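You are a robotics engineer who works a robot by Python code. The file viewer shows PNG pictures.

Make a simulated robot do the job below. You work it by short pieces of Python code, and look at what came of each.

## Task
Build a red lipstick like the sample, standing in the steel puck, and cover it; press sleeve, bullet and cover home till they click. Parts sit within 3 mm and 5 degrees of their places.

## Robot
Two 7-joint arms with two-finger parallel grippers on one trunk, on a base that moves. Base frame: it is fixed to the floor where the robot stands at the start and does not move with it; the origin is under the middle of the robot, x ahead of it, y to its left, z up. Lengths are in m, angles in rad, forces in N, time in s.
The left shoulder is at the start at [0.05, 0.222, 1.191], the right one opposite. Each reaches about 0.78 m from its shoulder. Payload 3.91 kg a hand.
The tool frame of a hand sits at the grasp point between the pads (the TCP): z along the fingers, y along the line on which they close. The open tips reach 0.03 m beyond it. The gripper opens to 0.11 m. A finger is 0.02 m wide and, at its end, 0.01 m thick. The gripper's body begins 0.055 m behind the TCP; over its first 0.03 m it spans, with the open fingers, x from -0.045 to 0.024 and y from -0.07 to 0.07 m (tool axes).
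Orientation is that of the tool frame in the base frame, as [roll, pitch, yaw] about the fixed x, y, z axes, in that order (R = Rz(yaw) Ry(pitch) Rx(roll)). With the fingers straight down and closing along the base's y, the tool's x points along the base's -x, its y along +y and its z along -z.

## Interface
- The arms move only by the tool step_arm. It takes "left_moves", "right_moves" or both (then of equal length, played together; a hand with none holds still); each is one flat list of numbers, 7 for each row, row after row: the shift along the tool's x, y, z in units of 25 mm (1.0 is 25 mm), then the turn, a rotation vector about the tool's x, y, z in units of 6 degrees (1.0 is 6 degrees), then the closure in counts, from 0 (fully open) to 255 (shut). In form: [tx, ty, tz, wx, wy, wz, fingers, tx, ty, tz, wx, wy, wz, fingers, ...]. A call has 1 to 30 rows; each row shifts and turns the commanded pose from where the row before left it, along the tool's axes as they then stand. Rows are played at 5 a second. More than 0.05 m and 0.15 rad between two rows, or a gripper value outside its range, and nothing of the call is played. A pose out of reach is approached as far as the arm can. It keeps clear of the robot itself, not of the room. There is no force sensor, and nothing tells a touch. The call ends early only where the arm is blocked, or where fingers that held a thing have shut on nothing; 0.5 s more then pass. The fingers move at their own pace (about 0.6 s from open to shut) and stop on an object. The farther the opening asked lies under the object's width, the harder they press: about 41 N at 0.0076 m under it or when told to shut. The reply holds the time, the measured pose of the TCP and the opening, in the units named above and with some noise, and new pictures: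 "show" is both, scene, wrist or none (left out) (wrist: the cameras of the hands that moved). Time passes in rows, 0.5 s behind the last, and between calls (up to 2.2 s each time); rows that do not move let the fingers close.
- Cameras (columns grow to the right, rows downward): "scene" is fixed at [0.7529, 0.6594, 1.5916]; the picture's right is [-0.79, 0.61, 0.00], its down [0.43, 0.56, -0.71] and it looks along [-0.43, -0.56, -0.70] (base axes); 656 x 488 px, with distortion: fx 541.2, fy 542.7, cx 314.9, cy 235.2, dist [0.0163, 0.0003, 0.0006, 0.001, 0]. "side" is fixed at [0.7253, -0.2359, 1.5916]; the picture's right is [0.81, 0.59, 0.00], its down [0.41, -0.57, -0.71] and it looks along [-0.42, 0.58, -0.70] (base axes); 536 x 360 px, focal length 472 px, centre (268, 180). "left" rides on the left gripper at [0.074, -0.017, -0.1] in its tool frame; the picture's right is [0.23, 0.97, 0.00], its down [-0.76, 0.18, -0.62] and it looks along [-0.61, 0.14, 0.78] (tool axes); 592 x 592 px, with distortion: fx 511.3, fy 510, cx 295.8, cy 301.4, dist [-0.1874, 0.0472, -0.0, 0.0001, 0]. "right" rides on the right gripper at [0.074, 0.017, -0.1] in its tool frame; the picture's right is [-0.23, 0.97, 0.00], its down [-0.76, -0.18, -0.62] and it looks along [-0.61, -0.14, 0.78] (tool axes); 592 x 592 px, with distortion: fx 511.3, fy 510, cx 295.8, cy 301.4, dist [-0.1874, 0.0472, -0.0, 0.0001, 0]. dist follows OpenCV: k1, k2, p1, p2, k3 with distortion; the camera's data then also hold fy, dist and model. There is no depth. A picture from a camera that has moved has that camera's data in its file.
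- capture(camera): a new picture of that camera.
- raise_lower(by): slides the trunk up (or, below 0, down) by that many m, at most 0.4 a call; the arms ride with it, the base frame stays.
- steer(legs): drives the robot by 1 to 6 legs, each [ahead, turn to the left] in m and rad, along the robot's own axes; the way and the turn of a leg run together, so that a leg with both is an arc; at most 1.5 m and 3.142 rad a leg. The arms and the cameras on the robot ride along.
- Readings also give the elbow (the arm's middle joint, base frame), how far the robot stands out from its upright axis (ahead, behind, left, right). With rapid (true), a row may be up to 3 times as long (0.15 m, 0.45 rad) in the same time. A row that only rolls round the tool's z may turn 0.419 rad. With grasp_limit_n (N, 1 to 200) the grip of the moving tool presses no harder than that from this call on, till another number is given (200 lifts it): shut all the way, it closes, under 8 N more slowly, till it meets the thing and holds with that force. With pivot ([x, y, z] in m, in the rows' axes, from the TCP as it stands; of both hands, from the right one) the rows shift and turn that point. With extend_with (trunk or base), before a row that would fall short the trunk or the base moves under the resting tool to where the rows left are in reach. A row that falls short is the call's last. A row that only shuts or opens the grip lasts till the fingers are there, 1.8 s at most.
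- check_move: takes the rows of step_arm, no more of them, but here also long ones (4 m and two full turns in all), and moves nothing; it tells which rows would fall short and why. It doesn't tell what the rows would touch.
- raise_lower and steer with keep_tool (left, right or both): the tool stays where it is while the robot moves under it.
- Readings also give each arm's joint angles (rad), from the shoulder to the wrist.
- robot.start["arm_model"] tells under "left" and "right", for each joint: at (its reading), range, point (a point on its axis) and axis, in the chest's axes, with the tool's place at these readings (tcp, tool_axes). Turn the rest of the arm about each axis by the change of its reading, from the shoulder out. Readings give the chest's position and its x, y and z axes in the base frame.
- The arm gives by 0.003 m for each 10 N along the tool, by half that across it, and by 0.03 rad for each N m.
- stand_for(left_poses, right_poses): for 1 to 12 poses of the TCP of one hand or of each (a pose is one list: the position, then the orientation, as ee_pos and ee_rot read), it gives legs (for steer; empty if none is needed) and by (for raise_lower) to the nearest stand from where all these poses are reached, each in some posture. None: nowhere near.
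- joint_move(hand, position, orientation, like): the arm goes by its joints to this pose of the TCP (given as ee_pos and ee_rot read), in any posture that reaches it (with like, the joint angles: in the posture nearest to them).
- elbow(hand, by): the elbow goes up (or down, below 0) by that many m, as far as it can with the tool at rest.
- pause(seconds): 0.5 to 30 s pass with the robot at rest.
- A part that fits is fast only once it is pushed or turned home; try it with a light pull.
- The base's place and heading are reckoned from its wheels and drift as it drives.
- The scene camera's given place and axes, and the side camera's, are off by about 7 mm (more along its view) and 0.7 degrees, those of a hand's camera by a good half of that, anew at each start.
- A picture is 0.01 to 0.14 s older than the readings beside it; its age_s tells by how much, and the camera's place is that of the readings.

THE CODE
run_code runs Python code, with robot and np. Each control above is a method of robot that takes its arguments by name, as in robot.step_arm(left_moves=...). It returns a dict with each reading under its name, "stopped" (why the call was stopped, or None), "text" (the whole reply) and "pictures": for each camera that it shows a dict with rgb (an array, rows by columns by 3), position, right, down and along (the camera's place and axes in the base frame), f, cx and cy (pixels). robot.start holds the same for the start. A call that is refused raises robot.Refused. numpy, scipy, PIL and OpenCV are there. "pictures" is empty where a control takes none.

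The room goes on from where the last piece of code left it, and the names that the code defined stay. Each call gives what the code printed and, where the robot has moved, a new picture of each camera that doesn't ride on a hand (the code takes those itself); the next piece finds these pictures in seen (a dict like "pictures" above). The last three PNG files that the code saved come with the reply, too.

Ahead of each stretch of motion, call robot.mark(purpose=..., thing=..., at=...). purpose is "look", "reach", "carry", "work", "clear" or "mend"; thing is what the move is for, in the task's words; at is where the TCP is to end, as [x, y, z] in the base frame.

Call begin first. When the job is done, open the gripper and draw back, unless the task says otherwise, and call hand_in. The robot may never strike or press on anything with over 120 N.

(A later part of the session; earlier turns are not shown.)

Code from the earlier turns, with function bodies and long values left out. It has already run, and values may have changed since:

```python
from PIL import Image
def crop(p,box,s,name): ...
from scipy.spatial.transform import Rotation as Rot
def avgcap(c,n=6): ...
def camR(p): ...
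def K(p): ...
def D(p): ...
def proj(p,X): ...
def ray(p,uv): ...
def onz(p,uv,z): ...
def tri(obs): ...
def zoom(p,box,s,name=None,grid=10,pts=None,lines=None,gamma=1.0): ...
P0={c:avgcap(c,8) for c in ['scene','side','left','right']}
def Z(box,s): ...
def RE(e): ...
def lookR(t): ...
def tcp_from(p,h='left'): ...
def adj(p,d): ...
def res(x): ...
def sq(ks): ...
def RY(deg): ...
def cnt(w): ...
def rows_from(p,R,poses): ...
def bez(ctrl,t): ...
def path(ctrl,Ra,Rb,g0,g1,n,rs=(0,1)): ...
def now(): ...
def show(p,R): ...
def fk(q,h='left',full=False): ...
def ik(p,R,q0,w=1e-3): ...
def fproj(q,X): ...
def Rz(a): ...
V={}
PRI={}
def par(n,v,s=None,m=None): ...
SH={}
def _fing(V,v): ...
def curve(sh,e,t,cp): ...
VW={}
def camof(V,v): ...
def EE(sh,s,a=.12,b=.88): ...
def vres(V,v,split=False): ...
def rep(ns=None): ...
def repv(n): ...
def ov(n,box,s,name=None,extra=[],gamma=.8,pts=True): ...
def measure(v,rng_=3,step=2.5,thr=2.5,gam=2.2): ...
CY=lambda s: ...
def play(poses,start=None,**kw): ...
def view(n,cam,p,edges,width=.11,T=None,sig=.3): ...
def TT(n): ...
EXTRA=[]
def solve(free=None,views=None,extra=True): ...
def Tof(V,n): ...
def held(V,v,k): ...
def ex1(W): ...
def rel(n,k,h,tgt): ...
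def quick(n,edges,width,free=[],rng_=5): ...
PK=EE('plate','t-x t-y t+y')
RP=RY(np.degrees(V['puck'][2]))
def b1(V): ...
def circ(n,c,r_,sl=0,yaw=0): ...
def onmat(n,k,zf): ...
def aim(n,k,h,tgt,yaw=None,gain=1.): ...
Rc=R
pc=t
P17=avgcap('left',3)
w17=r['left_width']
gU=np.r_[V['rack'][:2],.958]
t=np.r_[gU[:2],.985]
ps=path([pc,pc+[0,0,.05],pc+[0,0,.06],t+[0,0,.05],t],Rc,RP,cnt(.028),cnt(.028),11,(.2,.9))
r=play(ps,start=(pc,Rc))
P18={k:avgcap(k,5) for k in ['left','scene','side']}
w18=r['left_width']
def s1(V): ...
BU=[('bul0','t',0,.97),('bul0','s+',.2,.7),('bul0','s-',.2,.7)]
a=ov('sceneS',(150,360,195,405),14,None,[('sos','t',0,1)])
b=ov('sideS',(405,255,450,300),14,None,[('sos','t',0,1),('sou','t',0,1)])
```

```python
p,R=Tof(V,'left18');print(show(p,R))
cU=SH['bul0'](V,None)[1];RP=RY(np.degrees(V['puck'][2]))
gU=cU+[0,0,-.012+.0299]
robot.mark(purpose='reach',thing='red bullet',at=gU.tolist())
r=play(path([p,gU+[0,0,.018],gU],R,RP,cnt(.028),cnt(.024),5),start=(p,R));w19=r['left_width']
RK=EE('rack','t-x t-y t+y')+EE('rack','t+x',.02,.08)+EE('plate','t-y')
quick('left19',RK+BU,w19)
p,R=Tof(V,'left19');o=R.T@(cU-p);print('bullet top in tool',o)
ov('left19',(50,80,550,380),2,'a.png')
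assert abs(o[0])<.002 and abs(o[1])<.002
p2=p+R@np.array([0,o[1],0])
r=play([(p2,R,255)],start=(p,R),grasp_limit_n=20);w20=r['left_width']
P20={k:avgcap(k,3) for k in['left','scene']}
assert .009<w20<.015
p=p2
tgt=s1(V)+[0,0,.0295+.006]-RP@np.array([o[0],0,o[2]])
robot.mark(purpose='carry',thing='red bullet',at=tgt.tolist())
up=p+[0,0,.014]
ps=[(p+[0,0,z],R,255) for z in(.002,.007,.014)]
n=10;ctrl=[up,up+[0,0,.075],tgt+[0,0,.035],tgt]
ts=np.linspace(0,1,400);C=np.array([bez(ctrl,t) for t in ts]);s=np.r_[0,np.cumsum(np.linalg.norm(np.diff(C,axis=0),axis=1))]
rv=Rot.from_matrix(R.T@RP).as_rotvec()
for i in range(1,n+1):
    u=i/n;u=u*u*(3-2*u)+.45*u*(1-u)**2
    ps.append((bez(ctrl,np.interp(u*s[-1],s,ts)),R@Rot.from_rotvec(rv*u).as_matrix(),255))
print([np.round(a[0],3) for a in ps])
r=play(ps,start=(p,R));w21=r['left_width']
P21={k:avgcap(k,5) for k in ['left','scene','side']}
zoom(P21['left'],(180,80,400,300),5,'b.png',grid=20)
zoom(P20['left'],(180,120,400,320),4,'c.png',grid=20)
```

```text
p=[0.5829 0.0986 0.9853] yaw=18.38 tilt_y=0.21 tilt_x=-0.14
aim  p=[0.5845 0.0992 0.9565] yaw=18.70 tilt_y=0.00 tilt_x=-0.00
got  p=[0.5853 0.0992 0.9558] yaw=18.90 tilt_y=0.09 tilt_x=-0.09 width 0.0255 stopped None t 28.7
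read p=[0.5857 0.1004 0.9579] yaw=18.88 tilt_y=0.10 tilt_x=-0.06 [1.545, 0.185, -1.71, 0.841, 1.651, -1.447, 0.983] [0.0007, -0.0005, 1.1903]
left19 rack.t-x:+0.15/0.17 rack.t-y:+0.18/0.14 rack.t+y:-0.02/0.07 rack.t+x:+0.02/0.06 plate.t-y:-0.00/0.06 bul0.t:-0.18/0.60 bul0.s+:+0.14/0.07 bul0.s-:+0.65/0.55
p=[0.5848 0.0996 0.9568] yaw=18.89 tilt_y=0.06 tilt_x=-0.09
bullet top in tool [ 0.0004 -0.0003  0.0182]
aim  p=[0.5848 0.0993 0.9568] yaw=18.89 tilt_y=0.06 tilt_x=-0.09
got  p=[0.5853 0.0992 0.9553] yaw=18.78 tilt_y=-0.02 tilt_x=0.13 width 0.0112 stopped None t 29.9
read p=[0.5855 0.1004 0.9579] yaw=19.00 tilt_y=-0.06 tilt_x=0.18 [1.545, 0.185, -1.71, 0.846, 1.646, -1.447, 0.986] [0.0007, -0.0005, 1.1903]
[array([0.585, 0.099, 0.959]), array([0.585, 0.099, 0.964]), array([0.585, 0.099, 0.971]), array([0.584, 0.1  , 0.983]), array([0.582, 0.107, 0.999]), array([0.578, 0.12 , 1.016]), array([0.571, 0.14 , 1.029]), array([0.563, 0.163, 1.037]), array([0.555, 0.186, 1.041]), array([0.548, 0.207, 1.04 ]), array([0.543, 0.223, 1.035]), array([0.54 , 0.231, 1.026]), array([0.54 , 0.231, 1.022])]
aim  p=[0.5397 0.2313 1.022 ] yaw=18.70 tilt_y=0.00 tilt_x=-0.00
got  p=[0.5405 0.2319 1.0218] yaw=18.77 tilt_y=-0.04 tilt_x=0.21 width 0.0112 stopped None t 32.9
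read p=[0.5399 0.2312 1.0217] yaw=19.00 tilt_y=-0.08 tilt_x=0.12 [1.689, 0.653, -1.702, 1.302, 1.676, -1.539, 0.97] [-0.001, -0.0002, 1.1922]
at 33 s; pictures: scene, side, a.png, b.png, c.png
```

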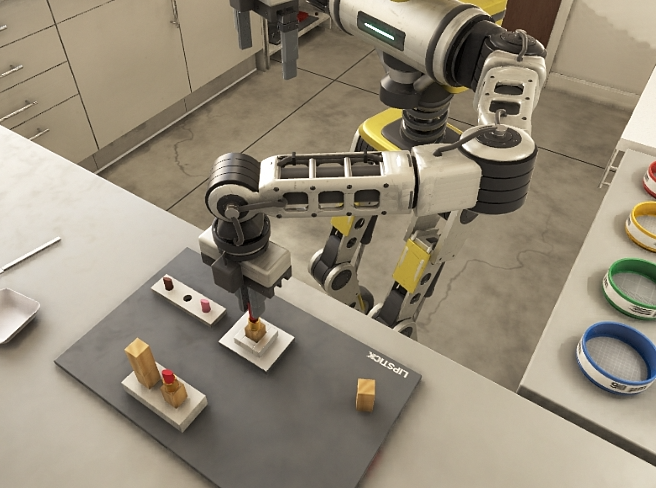

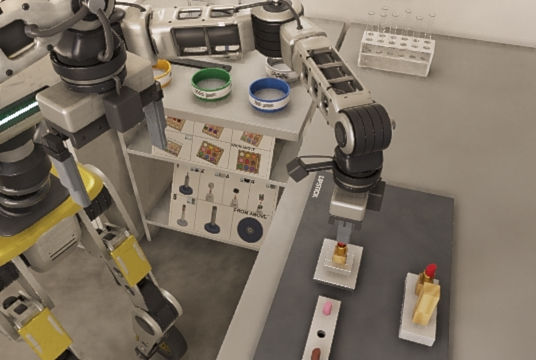

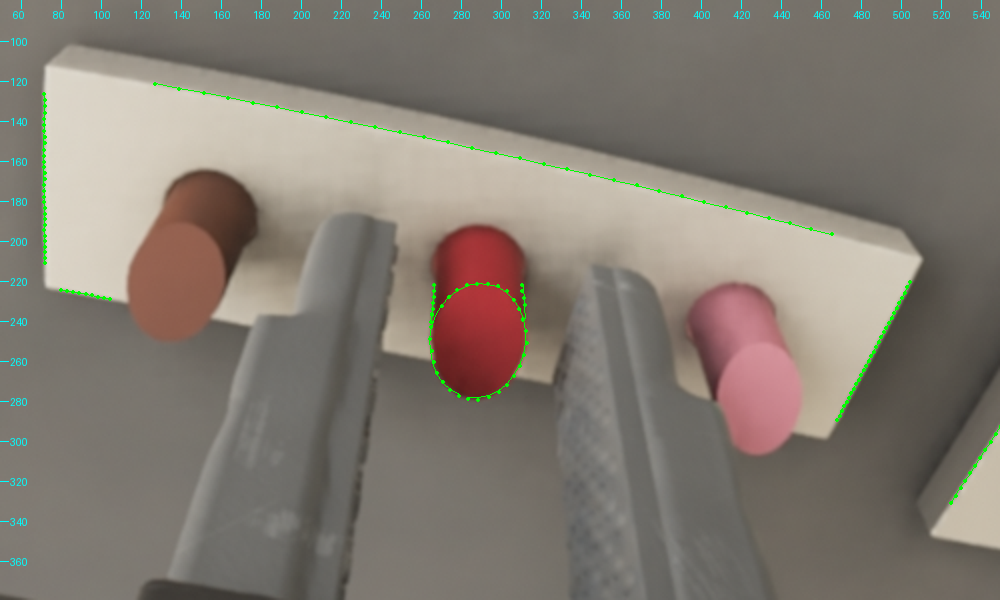

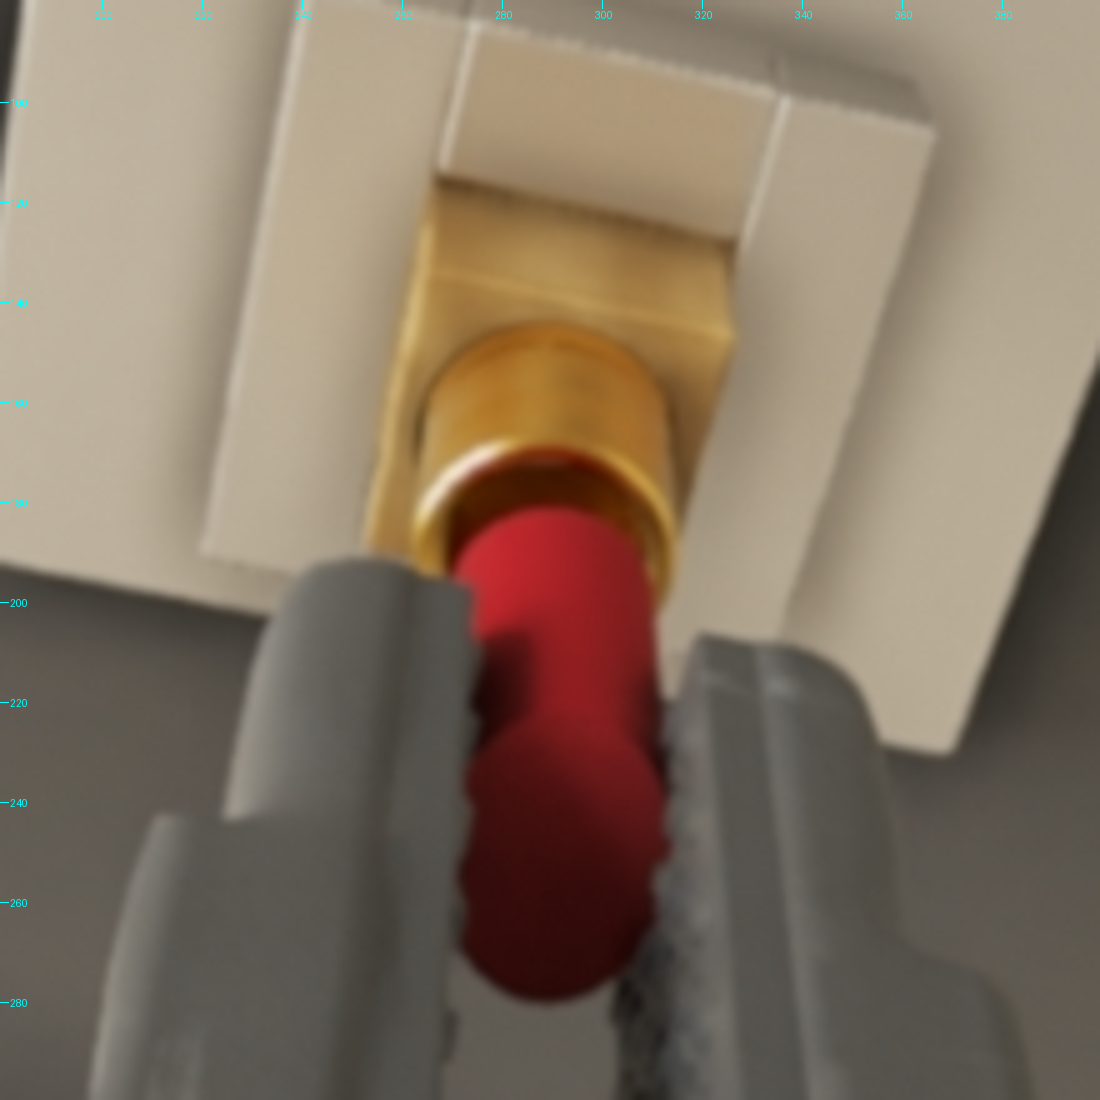

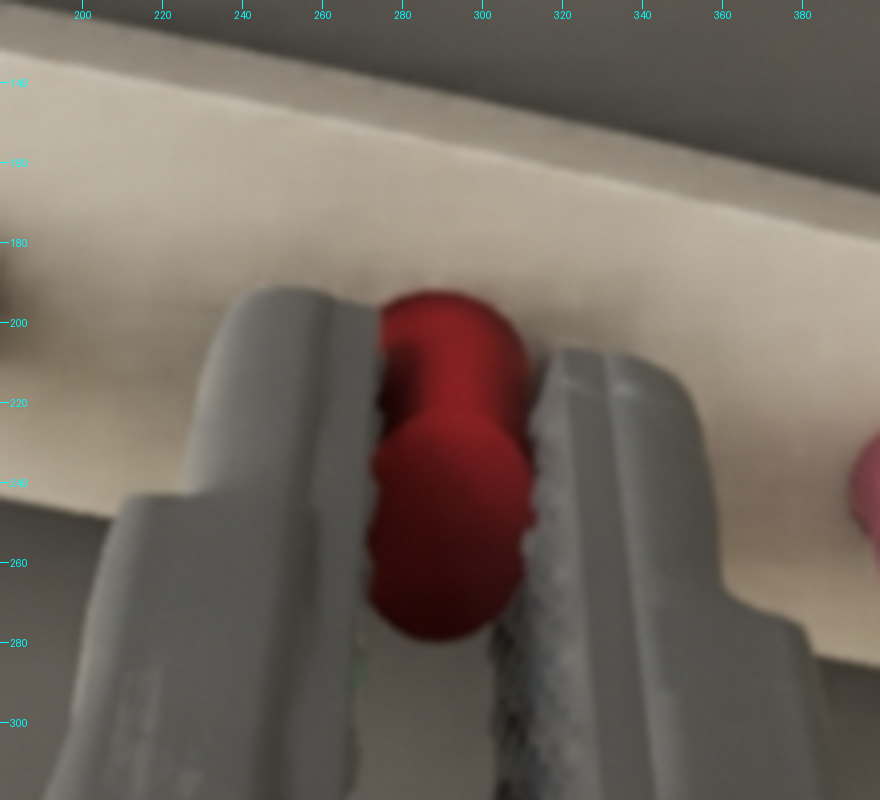

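```python
par('hbu',[o[0],0,o[2],0,0,0],[.002,.0002,.002,.004,.015,.03]);par('Lb',[.0293],.0012)
SH['buH']=lambda V,v:('cyl',*held(V,v,'hbu'),V['bul'][0],V['Lb'][0],V['bul'][1])
BUH=[('buH','t',-.11,.11),('buH','b',.33,.67)]
view('left20','left',P20['left'],RK+BUH[:1]+[('buH','t',.42,.62)],width=w20)
S1=[('sl1','t',.27,.75),('sl1','s+',.2,.9),('sl1','s-',.2,.9)]
PE=PK+EE('plate','t+x',.02,.22)+EE('pocket','t-x')+EE('rack','t+y')+EE('samp','b-x',.05,.3)
view('left21','left',P21['left'],BUH+[('buH','s-',.5,.8)]+PE+S1,width=w21)
view('side21','side',P21['side'],[],T='left21');view('scene21','scene',P21['scene'],[],T='left21')
def ex3(W):
    v=VW['left20'];v['T']=Tof(W,'left20');c,R=held(W,v,'hbu');return np.r_[(c[2]-W['mat'][0]-W['bul0'][3])/2e-4,R[:2,2]/.015,(c[:2]-.025*R[:2,2]-W['bul0'][:2])/3e-4]
EXTRA.append(ex3)
for n in['left20','left21']: measure(VW[n],4)
solve(['hbu','Lb','dv_left20','dv_left21'],['left20','left21'])
for n in['left20','left21']: measure(VW[n],2)
print(solve());rep(['hbu','Lb','bul','bul0','sl1','dv_left20','dv_left21']);repv('left20');repv('left21');print(show(*Tof(V,'left21')))
e,Rh=rel('left21','hbu',V['Lb'][0],s1(V))
ov('left21',(230,130,350,290),6,'a.png')
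ex=[('buH','b',0,1),('buH','s+',0,1),('buH','s-',0,1),('sl1','t',0,1)]
Image.fromarray(np.hstack([ov('side21',(325,230,360,270),16,None,ex),zoom(P21['side'],(325,230,360,270),16)])).save('b.png')
Image.fromarray(np.hstack([ov('scene21',(235,295,270,340),16,None,ex),zoom(P21['scene'],(235,295,270,340),16)])).save('c.png')
```

```text
585.6469875633569
hbu [ 0.0005  0.0002  0.0176  0.0078 -0.0038 -0.0108] +- [0.0005 0.0001 0.0009 0.0027 0.0072 0.022 ]
Lb [0.0297] +- [0.0004]
bul [0.0063 0.7105] +- [0.     0.0136]
bul0 [0.5846 0.0991 0.3537 0.0297] +- [0.0005 0.0002 0.042  0.0003]
sl1 [-0.0001 -0.0005  0.018 ] +- [0.0001 0.0001 0.0002]
dv_left20 [ 0.0002  0.0003 -0.0008  0.0009 -0.0014  0.0005] +- [0.0003 0.0003 0.0003 0.0016 0.0015 0.0011]
dv_left21 [ 0.0003 -0.0005 -0.0001 -0.0013 -0.0003  0.0004] +- [0.0003 0.0003 0.0002 0.0012 0.0013 0.0012]
left20 rack.t-x:-0.06/0.12 rack.t-y:-0.02/0.13 rack.t+y:-0.06/0.07 rack.t+x:+0.08/0.05 plate.t-y:-0.00/0.04 buH.t:-0.04/0.25 buH.t:-0.02/0.42
left21 buH.t:-0.04/0.23 buH.b:-0.02/0.32 buH.s-:-0.06/0.21 plate.t-x:-0.06/0.11 plate.t-y:-0.01/0.11 plate.t+y:+0.09/0.12 plate.t+x:-0.02/0.07 pocket.t-x:+0.09/0.09 rack.t+y:+0.02/0.09 samp.b-x:+0.04/0.06 sl1.t:+0.02/0.87 sl1.s+:-0.06/0.36 sl1.s-:+0.17/0.21
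p=[0.5398 0.2318 1.0215] yaw=18.80 tilt_y=0.02 tilt_x=0.17
bottom - target, mat axes, mm [0.1699 0.6298 6.2311] tilt deg [-0.2555  0.2806] yaw off 0.7122646672452896
at 33 s; pictures: a.png, b.png, c.png
```

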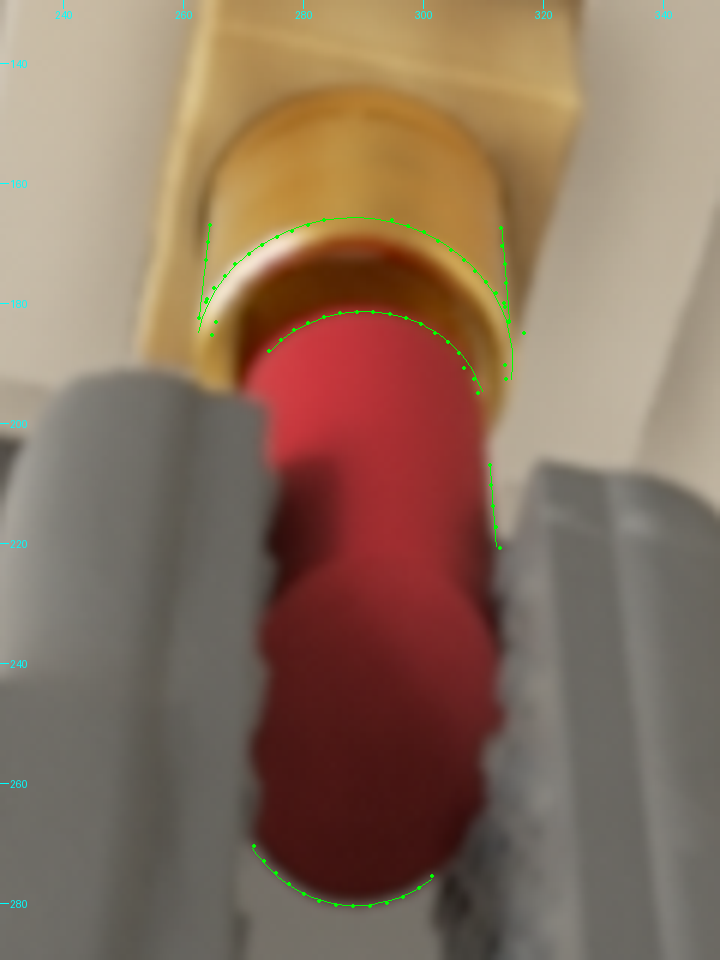

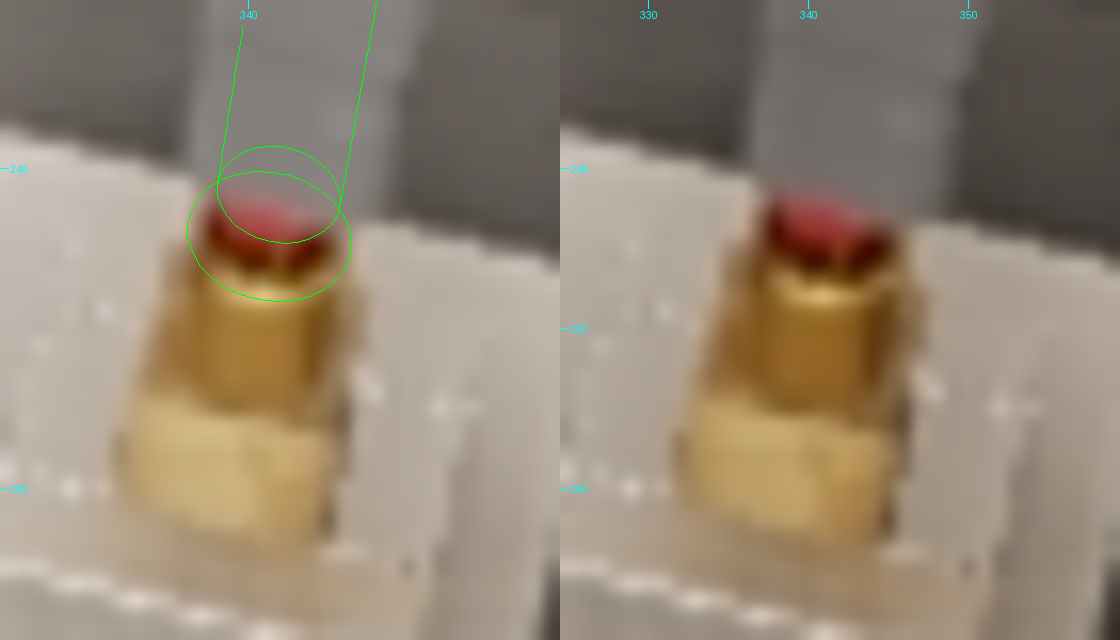

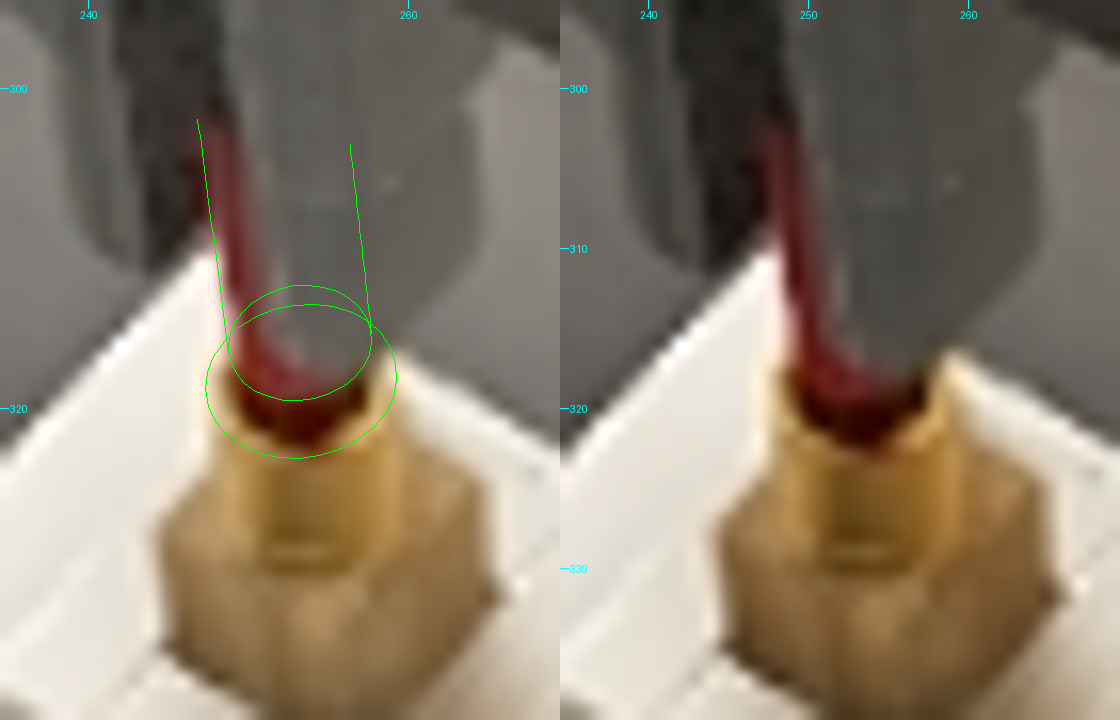

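```python
p,R=Tof(V,'left21');q=p-e+[0,0,.001]
r=play([(q+[0,0,.002],R,255),(q,R,255)],start=(p,R))
quick('left22',BUH+PE+S1,w21,rng_=4)
e,Rh=rel('left22','hbu',V['Lb'][0],s1(V))
Image.fromarray(np.hstack([ov('left22',(250,140,330,240),8,None,[('sli1','t',0,1)]),zoom(VW['left22']['p'],(250,140,330,240),8)])).save('a.png')
```

```text
aim  p=[0.5399 0.2312 1.0162] yaw=18.80 tilt_y=0.02 tilt_x=0.17
got  p=[0.5402 0.2308 1.016 ] yaw=18.88 tilt_y=-0.06 tilt_x=0.15 width 0.0112 stopped None t 33.6
read p=[0.54   0.231  1.0167] yaw=19.00 tilt_y=-0.08 tilt_x=0.12 [1.681, 0.653, -1.703, 1.3, 1.67, -1.531, 0.97] [-0.0009, -0.0002, 1.1922]
left22 buH.t:-0.10/0.21 buH.b:+0.00/0.17 plate.t-x:+0.03/0.12 plate.t-y:-0.11/0.13 plate.t+y:-0.06/0.09 plate.t+x:-0.01/0.05 pocket.t-x:+0.25/0.07 rack.t+y:+0.05/0.13 samp.b-x:-0.06/0.10 sl1.t:+0.54/1.15 sl1.s+:+0.16/1.12 sl1.s-:+0.56/0.92
p=[0.5404 0.2313 1.0165] yaw=18.86 tilt_y=-0.07 tilt_x=0.35
bottom - target, mat axes, mm [0.6045 0.0669 1.2523] tilt deg [-0.4034  0.1393] yaw off 0.770287222626903
at 34 s; pictures: scene, side, a.png
```

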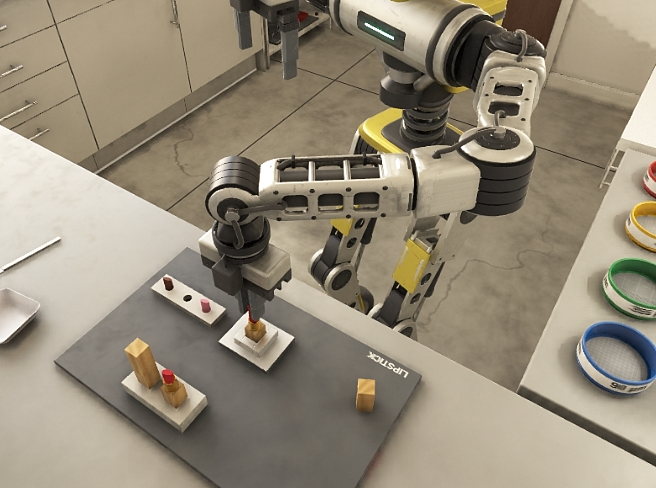

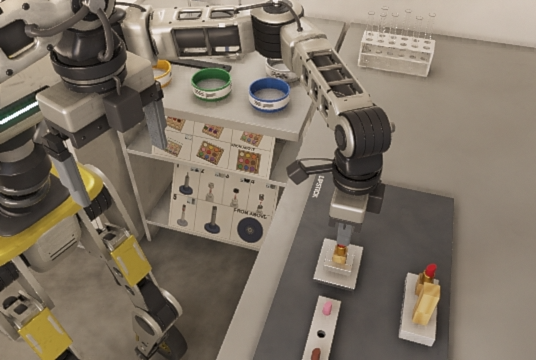

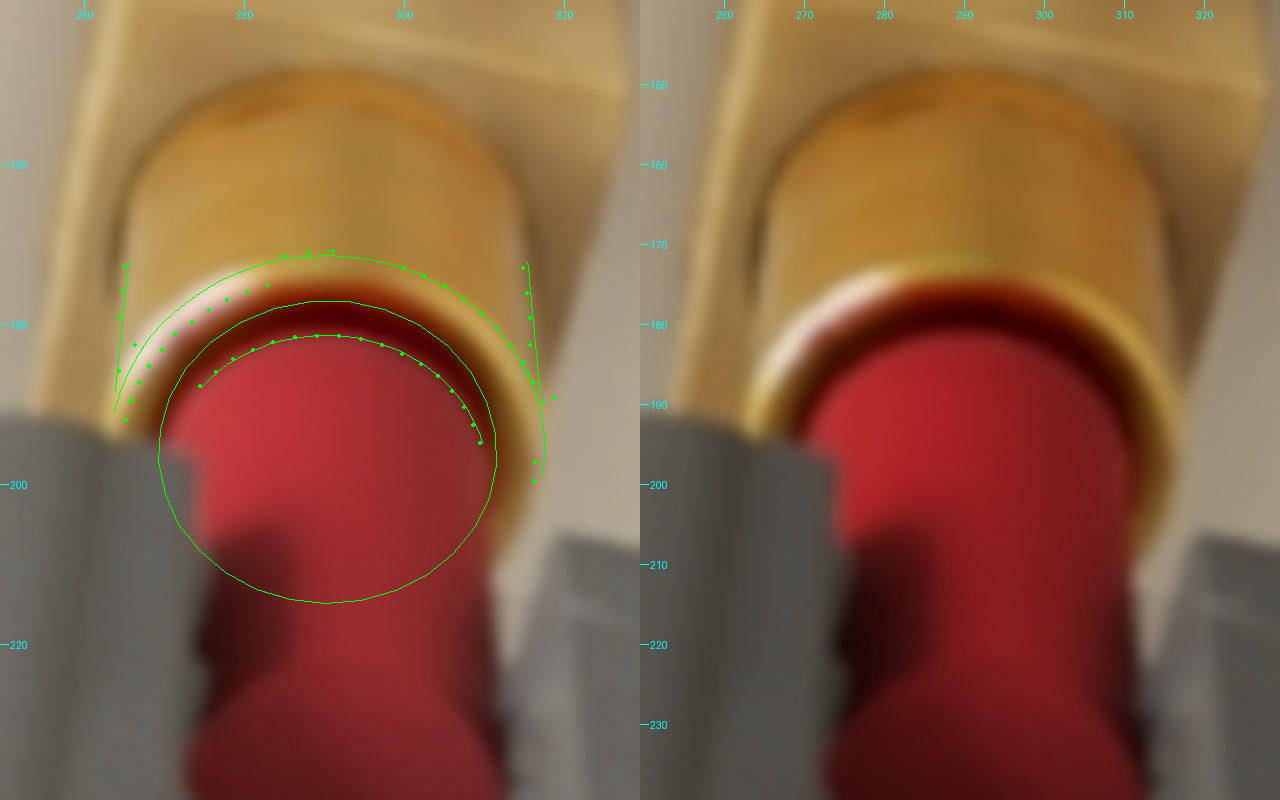

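```python
p,R=Tof(V,'left22');c_=Rz(V['puck'][2])@np.array([-.0005,-.00015,0])
robot.mark(purpose='work',thing='red bullet',at=(p+c_-[0,0,.0162]).tolist())
r=play([(p+c_-[0,0,z],R,255) for z in(.0003,.002,.0045)],start=(p,R))
PE2=PK+EE('plate','t+x',.02,.2)+EE('pocket','t-x')+EE('rack','t+y')+EE('samp','b-x',.05,.3)
quick('left23',BUH[:1]+PE2,w21)
e,Rh=rel('left23','hbu',V['Lb'][0],s1(V))
pc=p+c_-[0,0,.0045];Rc=R
slip=np.median(vres(V,VW['left23'],True)[0]);n='left23'
if e[2]<-.0018 and abs(slip)<1:
    r=play([(pc-[0,0,z],R,255) for z in(.003,.007,.010,.012,.013)],start=(pc,R));pc=pc-[0,0,.013]
    n='left24';quick(n,BUH[:1]+PE2,w21)
    e,Rh=rel(n,'hbu',V['Lb'][0],s1(V))
Image.fromarray(np.hstack([zoom(VW[k]['p'],(230,120,360,300),5) for k in('left23',n)])).save('a.png')
```

```text
aim  p=[0.5399 0.231  1.012 ] yaw=18.86 tilt_y=-0.07 tilt_x=0.35
got  p=[0.5408 0.23   1.0114] yaw=18.87 tilt_y=0.05 tilt_x=0.23 width 0.0112 stopped None t 34.6
read p=[0.5396 0.2293 1.0128] yaw=19.00 tilt_y=0.05 tilt_x=0.14 [1.672, 0.649, -1.705, 1.3, 1.665, -1.524, 0.972] [-0.0009, -0.0002, 1.1922]
left23 buH.t:-0.10/0.22 plate.t-x:-0.09/0.12 plate.t-y:-0.10/0.12 plate.t+y:-0.02/0.07 plate.t+x:-0.01/0.07 pocket.t-x:+0.09/0.06 rack.t+y:+0.06/0.19 samp.b-x:+0.04/0.06
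p=[0.5406 0.2302 1.0122] yaw=18.87 tilt_y=0.01 tilt_x=0.26
bottom - target, mat axes, mm [ 0.4327 -1.0654 -3.0866] tilt deg [-0.2922  0.1941] yaw off 0.7838169886946801
aim  p=[0.5399 0.231  0.999 ] yaw=18.86 tilt_y=-0.07 tilt_x=0.35
got  p=[0.5397 0.2296 0.9999] yaw=18.97 tilt_y=0.01 tilt_x=0.34 width 0.0112 stopped None t 35.8
read p=[0.5403 0.2308 1.002 ] yaw=19.00 tilt_y=-0.06 tilt_x=0.18 [1.649, 0.651, -1.707, 1.302, 1.651, -1.504, 0.974] [-0.0011, -0.0001, 1.1923]
left24 buH.t:-0.10/0.23 plate.t-x:+0.01/0.15 plate.t-y:-0.09/0.16 plate.t+y:+0.01/0.08 plate.t+x:-0.01/0.06 pocket.t-x:+0.11/0.12 rack.t+y:+0.07/0.15 samp.b-x:+0.01/0.10
p=[0.54   0.2307 1.0003] yaw=18.95 tilt_y=-0.03 tilt_x=0.48
bottom - target, mat axes, mm [  0.0914  -0.2677 -14.9211] tilt deg [-0.4112 -0.0018] yaw off 0.8555315040740076
at 36 s; pictures: scene, side, a.png
```

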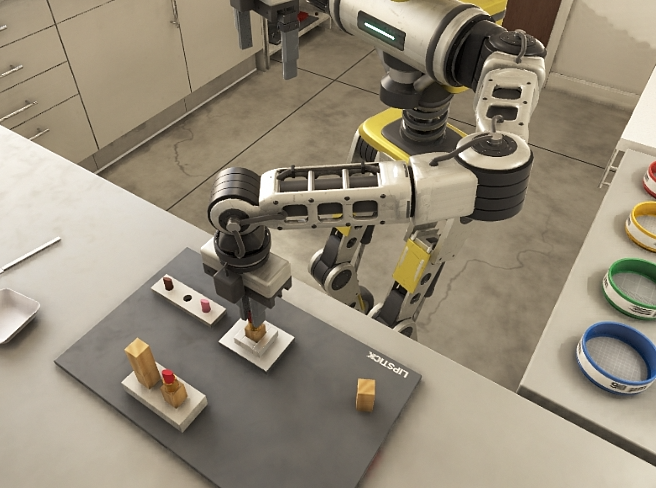

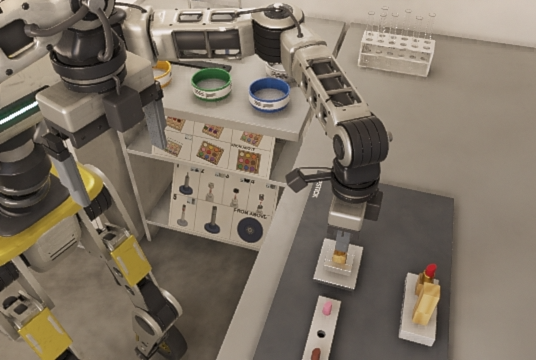

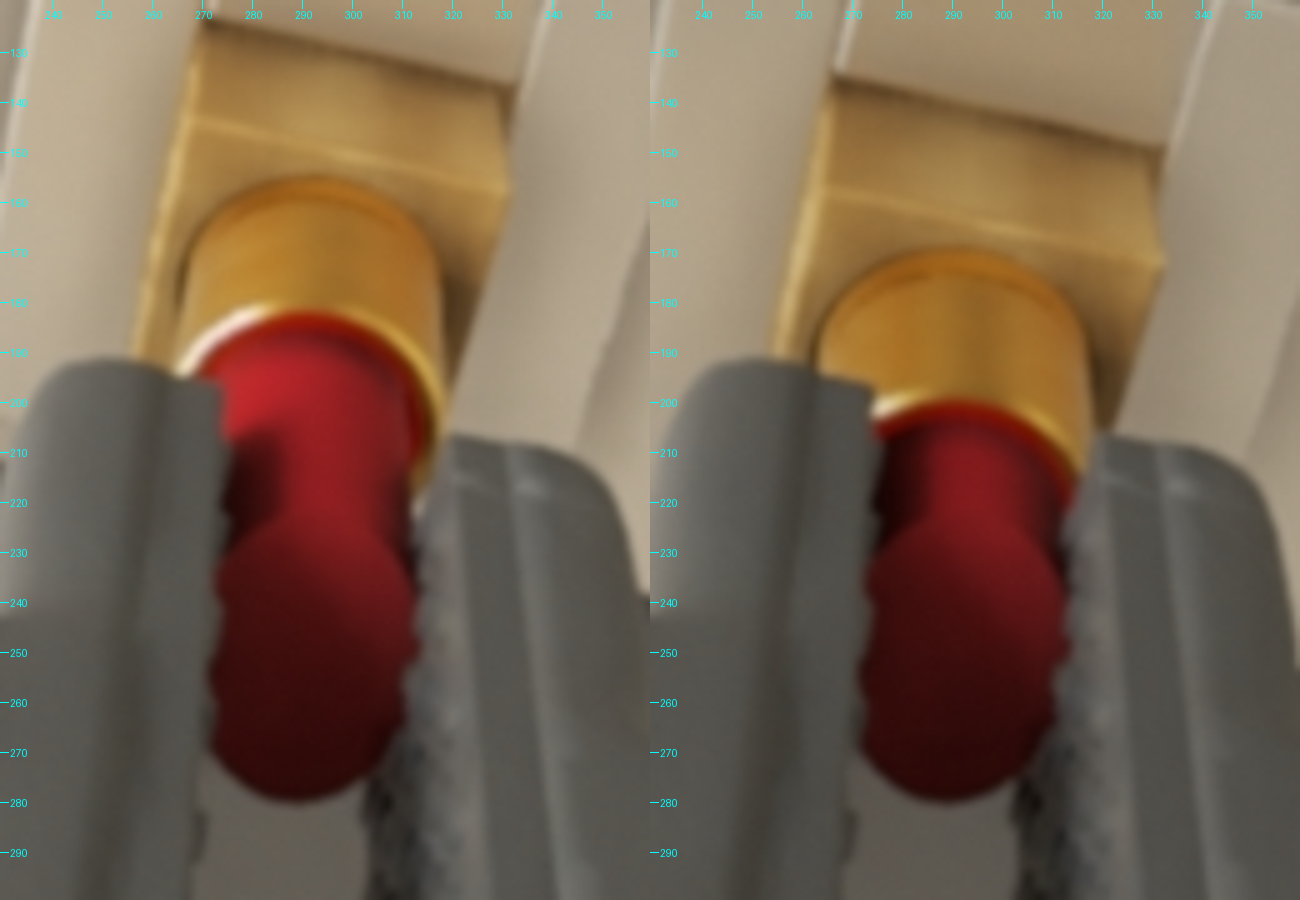

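```python
robot.mark(purpose='work',thing='red bullet',at=pc.tolist())
r=play([(pc-[0,0,z],Rc,255) for z in(.002,.004,.005)],start=(pc,Rc));pc=pc-[0,0,.005]
quick('left25',BUH[:1]+PE2,w21)
e,Rh=rel('left25','hbu',V['Lb'][0],s1(V))
slip=np.median(vres(V,VW['left25'],True)[0]);n='left25'
if abs(slip)<1:
    zc=Tof(V,'left25')[0][2];t=np.r_[pc[:2],zc+.0035]
    robot.mark(purpose='work',thing='red bullet',at=t.tolist())
    r=play([(pc+(t-pc)*u,Rc,255) for u in(.4,.8,1)],start=(pc,Rc));pc=t
    n='left26';quick(n,BUH[:1]+PE2,w21)
    e,Rh=rel(n,'hbu',V['Lb'][0],s1(V))
Image.fromarray(np.hstack([zoom(VW[k]['p'],(230,120,360,300),5) for k in('left25',n)])).save('a.png')
```

```text
aim  p=[0.5399 0.231  0.994 ] yaw=18.86 tilt_y=-0.07 tilt_x=0.35
got  p=[0.5398 0.2296 0.9996] yaw=18.97 tilt_y=-0.08 tilt_x=0.38 width 0.0112 stopped None t 36.7
read p=[0.5404 0.2307 1.0017] yaw=19.00 tilt_y=-0.11 tilt_x=0.20 [1.646, 0.651, -1.707, 1.3, 1.649, -1.503, 0.972] [-0.0011, 0.0008, 1.1927]
left25 buH.t:-0.20/0.22 plate.t-x:+0.00/0.16 plate.t-y:-0.09/0.16 plate.t+y:+0.01/0.08 plate.t+x:-0.00/0.08 pocket.t-x:+0.10/0.10 rack.t+y:+0.08/0.13 samp.b-x:-0.05/0.11
p=[0.5401 0.2306 1.    ] yaw=18.95 tilt_y=-0.12 tilt_x=0.51
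bottom - target, mat axes, mm [  0.2106  -0.3552 -15.2067] tilt deg [-0.5004 -0.0033] yaw off 0.8624700740191562
aim  p=[0.5399 0.231  1.0035] yaw=18.86 tilt_y=-0.07 tilt_x=0.35
got  p=[0.5401 0.231  1.004 ] yaw=18.84 tilt_y=-0.00 tilt_x=0.17 width 0.0112 stopped None t 37.6
read p=[0.5389 0.2315 1.0038] yaw=19.00 tilt_y=0.05 tilt_x=0.14 [1.651, 0.653, -1.7, 1.304, 1.653, -1.511, 0.974] [0.0011, 0.0004, 1.1928]
left26 buH.t:-0.20/0.24 plate.t-x:-0.00/0.11 plate.t-y:-0.10/0.12 plate.t+y:+0.10/0.10 plate.t+x:-0.00/0.08 pocket.t-x:-0.00/0.10 rack.t+y:+0.00/0.10 samp.b-x:-0.00/0.06
p=[0.54   0.2311 1.0035] yaw=18.83 tilt_y=0.04 tilt_x=0.17
bottom - target, mat axes, mm [  0.0387  -0.0869 -11.7682] tilt deg [-0.2404  0.2743] yaw off 0.7427723067580159
at 38 s; pictures: scene, side, a.png
```

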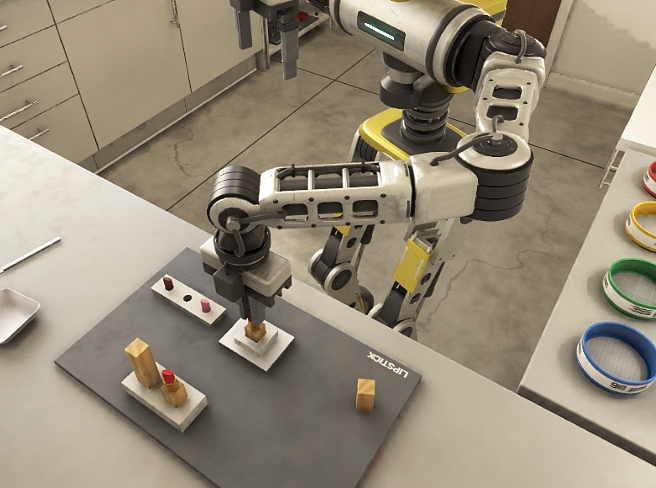

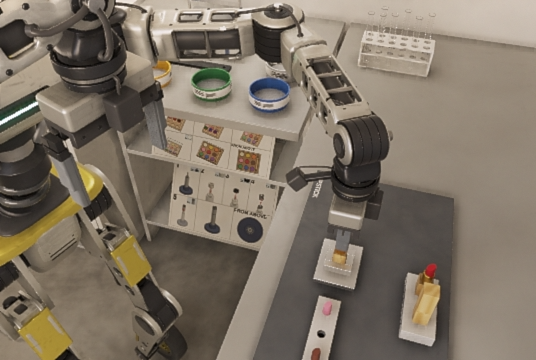

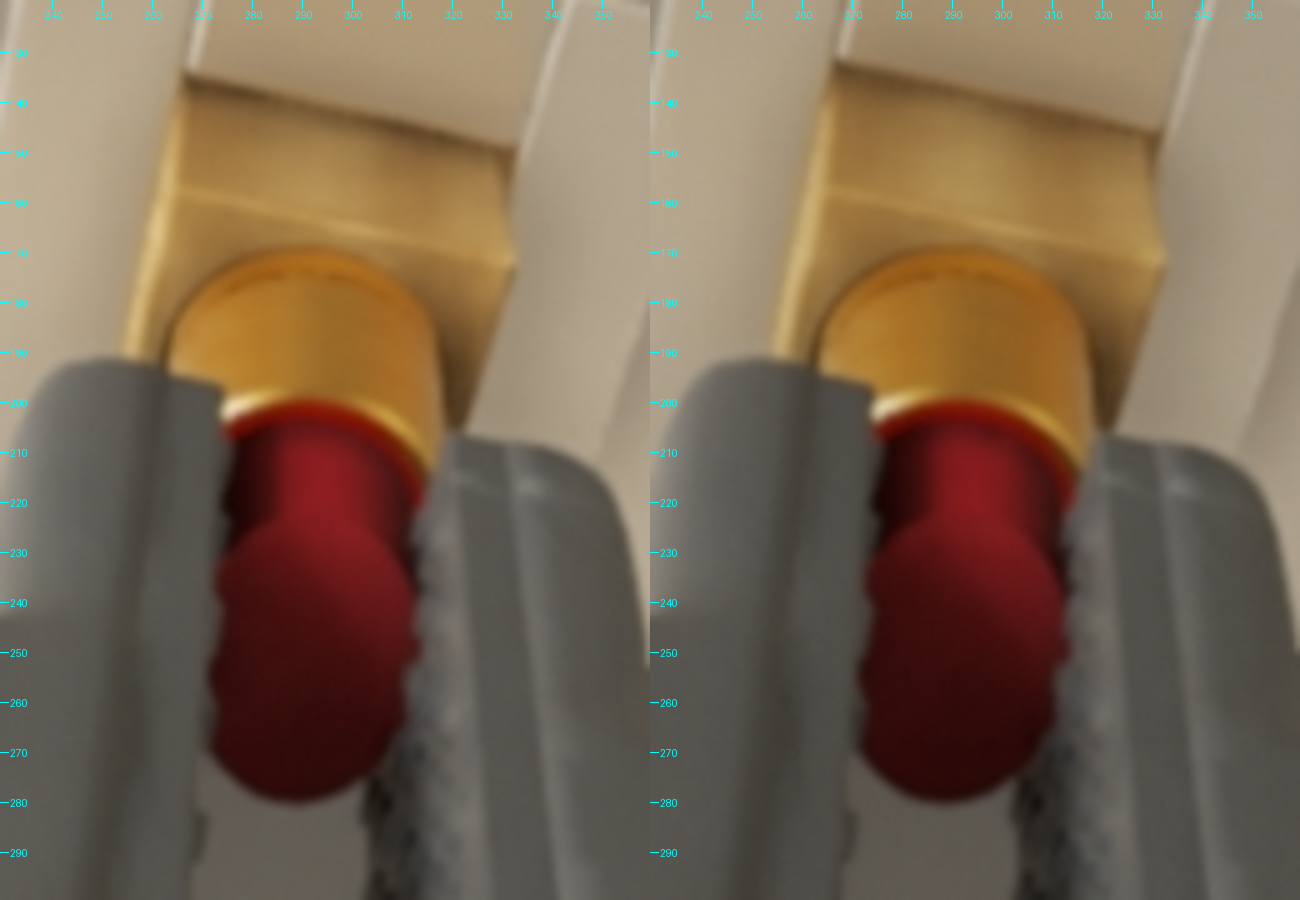

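```python
t=pc+[0,.0001,-.0038]
r=play([(pc+(t-pc)*.6,Rc,255),(t,Rc,255)],start=(pc,Rc));pc=t
robot.mark(purpose='clear',thing='red bullet',at=pc.tolist())
r=play([(pc,Rc,cnt(.040))],start=(pc,Rc))
P27=avgcap('left',3);w27=r['left_width']
cC=SH['cover0'](V,None)[1];RC=RY(np.degrees(V['cover0'][2]))
gC=cC+[0,0,-.020+.0299]
robot.mark(purpose='reach',thing='cover',at=gC.tolist())
t=gC+[0,0,.032]
ps=path([pc,pc+[0,0,.06],pc+[0,0,.06],t+[0,0,.05],t],Rc,RC,cnt(.04),cnt(.04),12,(.15,.9))
print([np.round(a[0],3) for a in ps])
r=play(ps,start=(pc,Rc))
P28={k:avgcap(k,6) for k in ['left','scene','side']};w28=r['left_width']
zoom(P28['left'],(0,0,592,480),2,'a.png',grid=50)
zoom(P27,(130,20,460,320),3,'b.png',grid=20)
Image.fromarray(np.hstack([zoom(P28['scene'],(140,290,300,420),5),zoom(P28['side'],(305,215,450,345),5)])).save('c.png')
```

```text
aim  p=[0.5399 0.2311 0.9997] yaw=18.86 tilt_y=-0.07 tilt_x=0.35
got  p=[0.5406 0.2306 1.0007] yaw=18.90 tilt_y=0.06 tilt_x=0.25 width 0.0112 stopped None t 38.5
read p=[0.54   0.2313 1.0008] yaw=19.00 tilt_y=0.09 tilt_x=0.25 [1.646, 0.649, -1.702, 1.297, 1.648, -1.508, 0.972] [0.001, 0.0005, 1.1928]
aim  p=[0.5399 0.2311 0.9997] yaw=18.86 tilt_y=-0.07 tilt_x=0.35
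got  p=[0.5405 0.2301 1.001 ] yaw=18.90 tilt_y=0.03 tilt_x=0.27 width 0.04 stopped None t 39.2
read p=[0.5399 0.2308 1.0011] yaw=19.00 tilt_y=-0.02 tilt_x=0.29 [1.646, 0.649, -1.702, 1.3, 1.648, -1.508, 0.974] [0.0011, 0.0004, 1.1928]
[array([0.54 , 0.231, 1.004]), array([0.54 , 0.231, 1.017]), array([0.538, 0.236, 1.036]), array([0.531, 0.256, 1.047]), array([0.521, 0.282, 1.049]), array([0.511, 0.309, 1.046]), array([0.501, 0.337, 1.04 ]), array([0.492, 0.361, 1.032]), array([0.484, 0.383, 1.023]), array([0.479, 0.397, 1.011]), array([0.477, 0.403, 1.   ]), array([0.476, 0.404, 0.996])]
aim  p=[0.4765 0.4041 0.9958] yaw=47.47 tilt_y=0.00 tilt_x=-0.00
got  p=[0.4778 0.4039 0.9955] yaw=47.35 tilt_y=-0.20 tilt_x=-0.35 width 0.04 stopped None t 41.9
read p=[0.4774 0.4049 0.9974] yaw=47.30 tilt_y=-0.16 tilt_x=-0.30 [1.689, 1.114, -1.756, 1.456, 1.637, -1.494, 1.159] [0.0003, 0.0002, 1.1903]
at 42 s; pictures: scene, side, a.png, b.png, c.png
```

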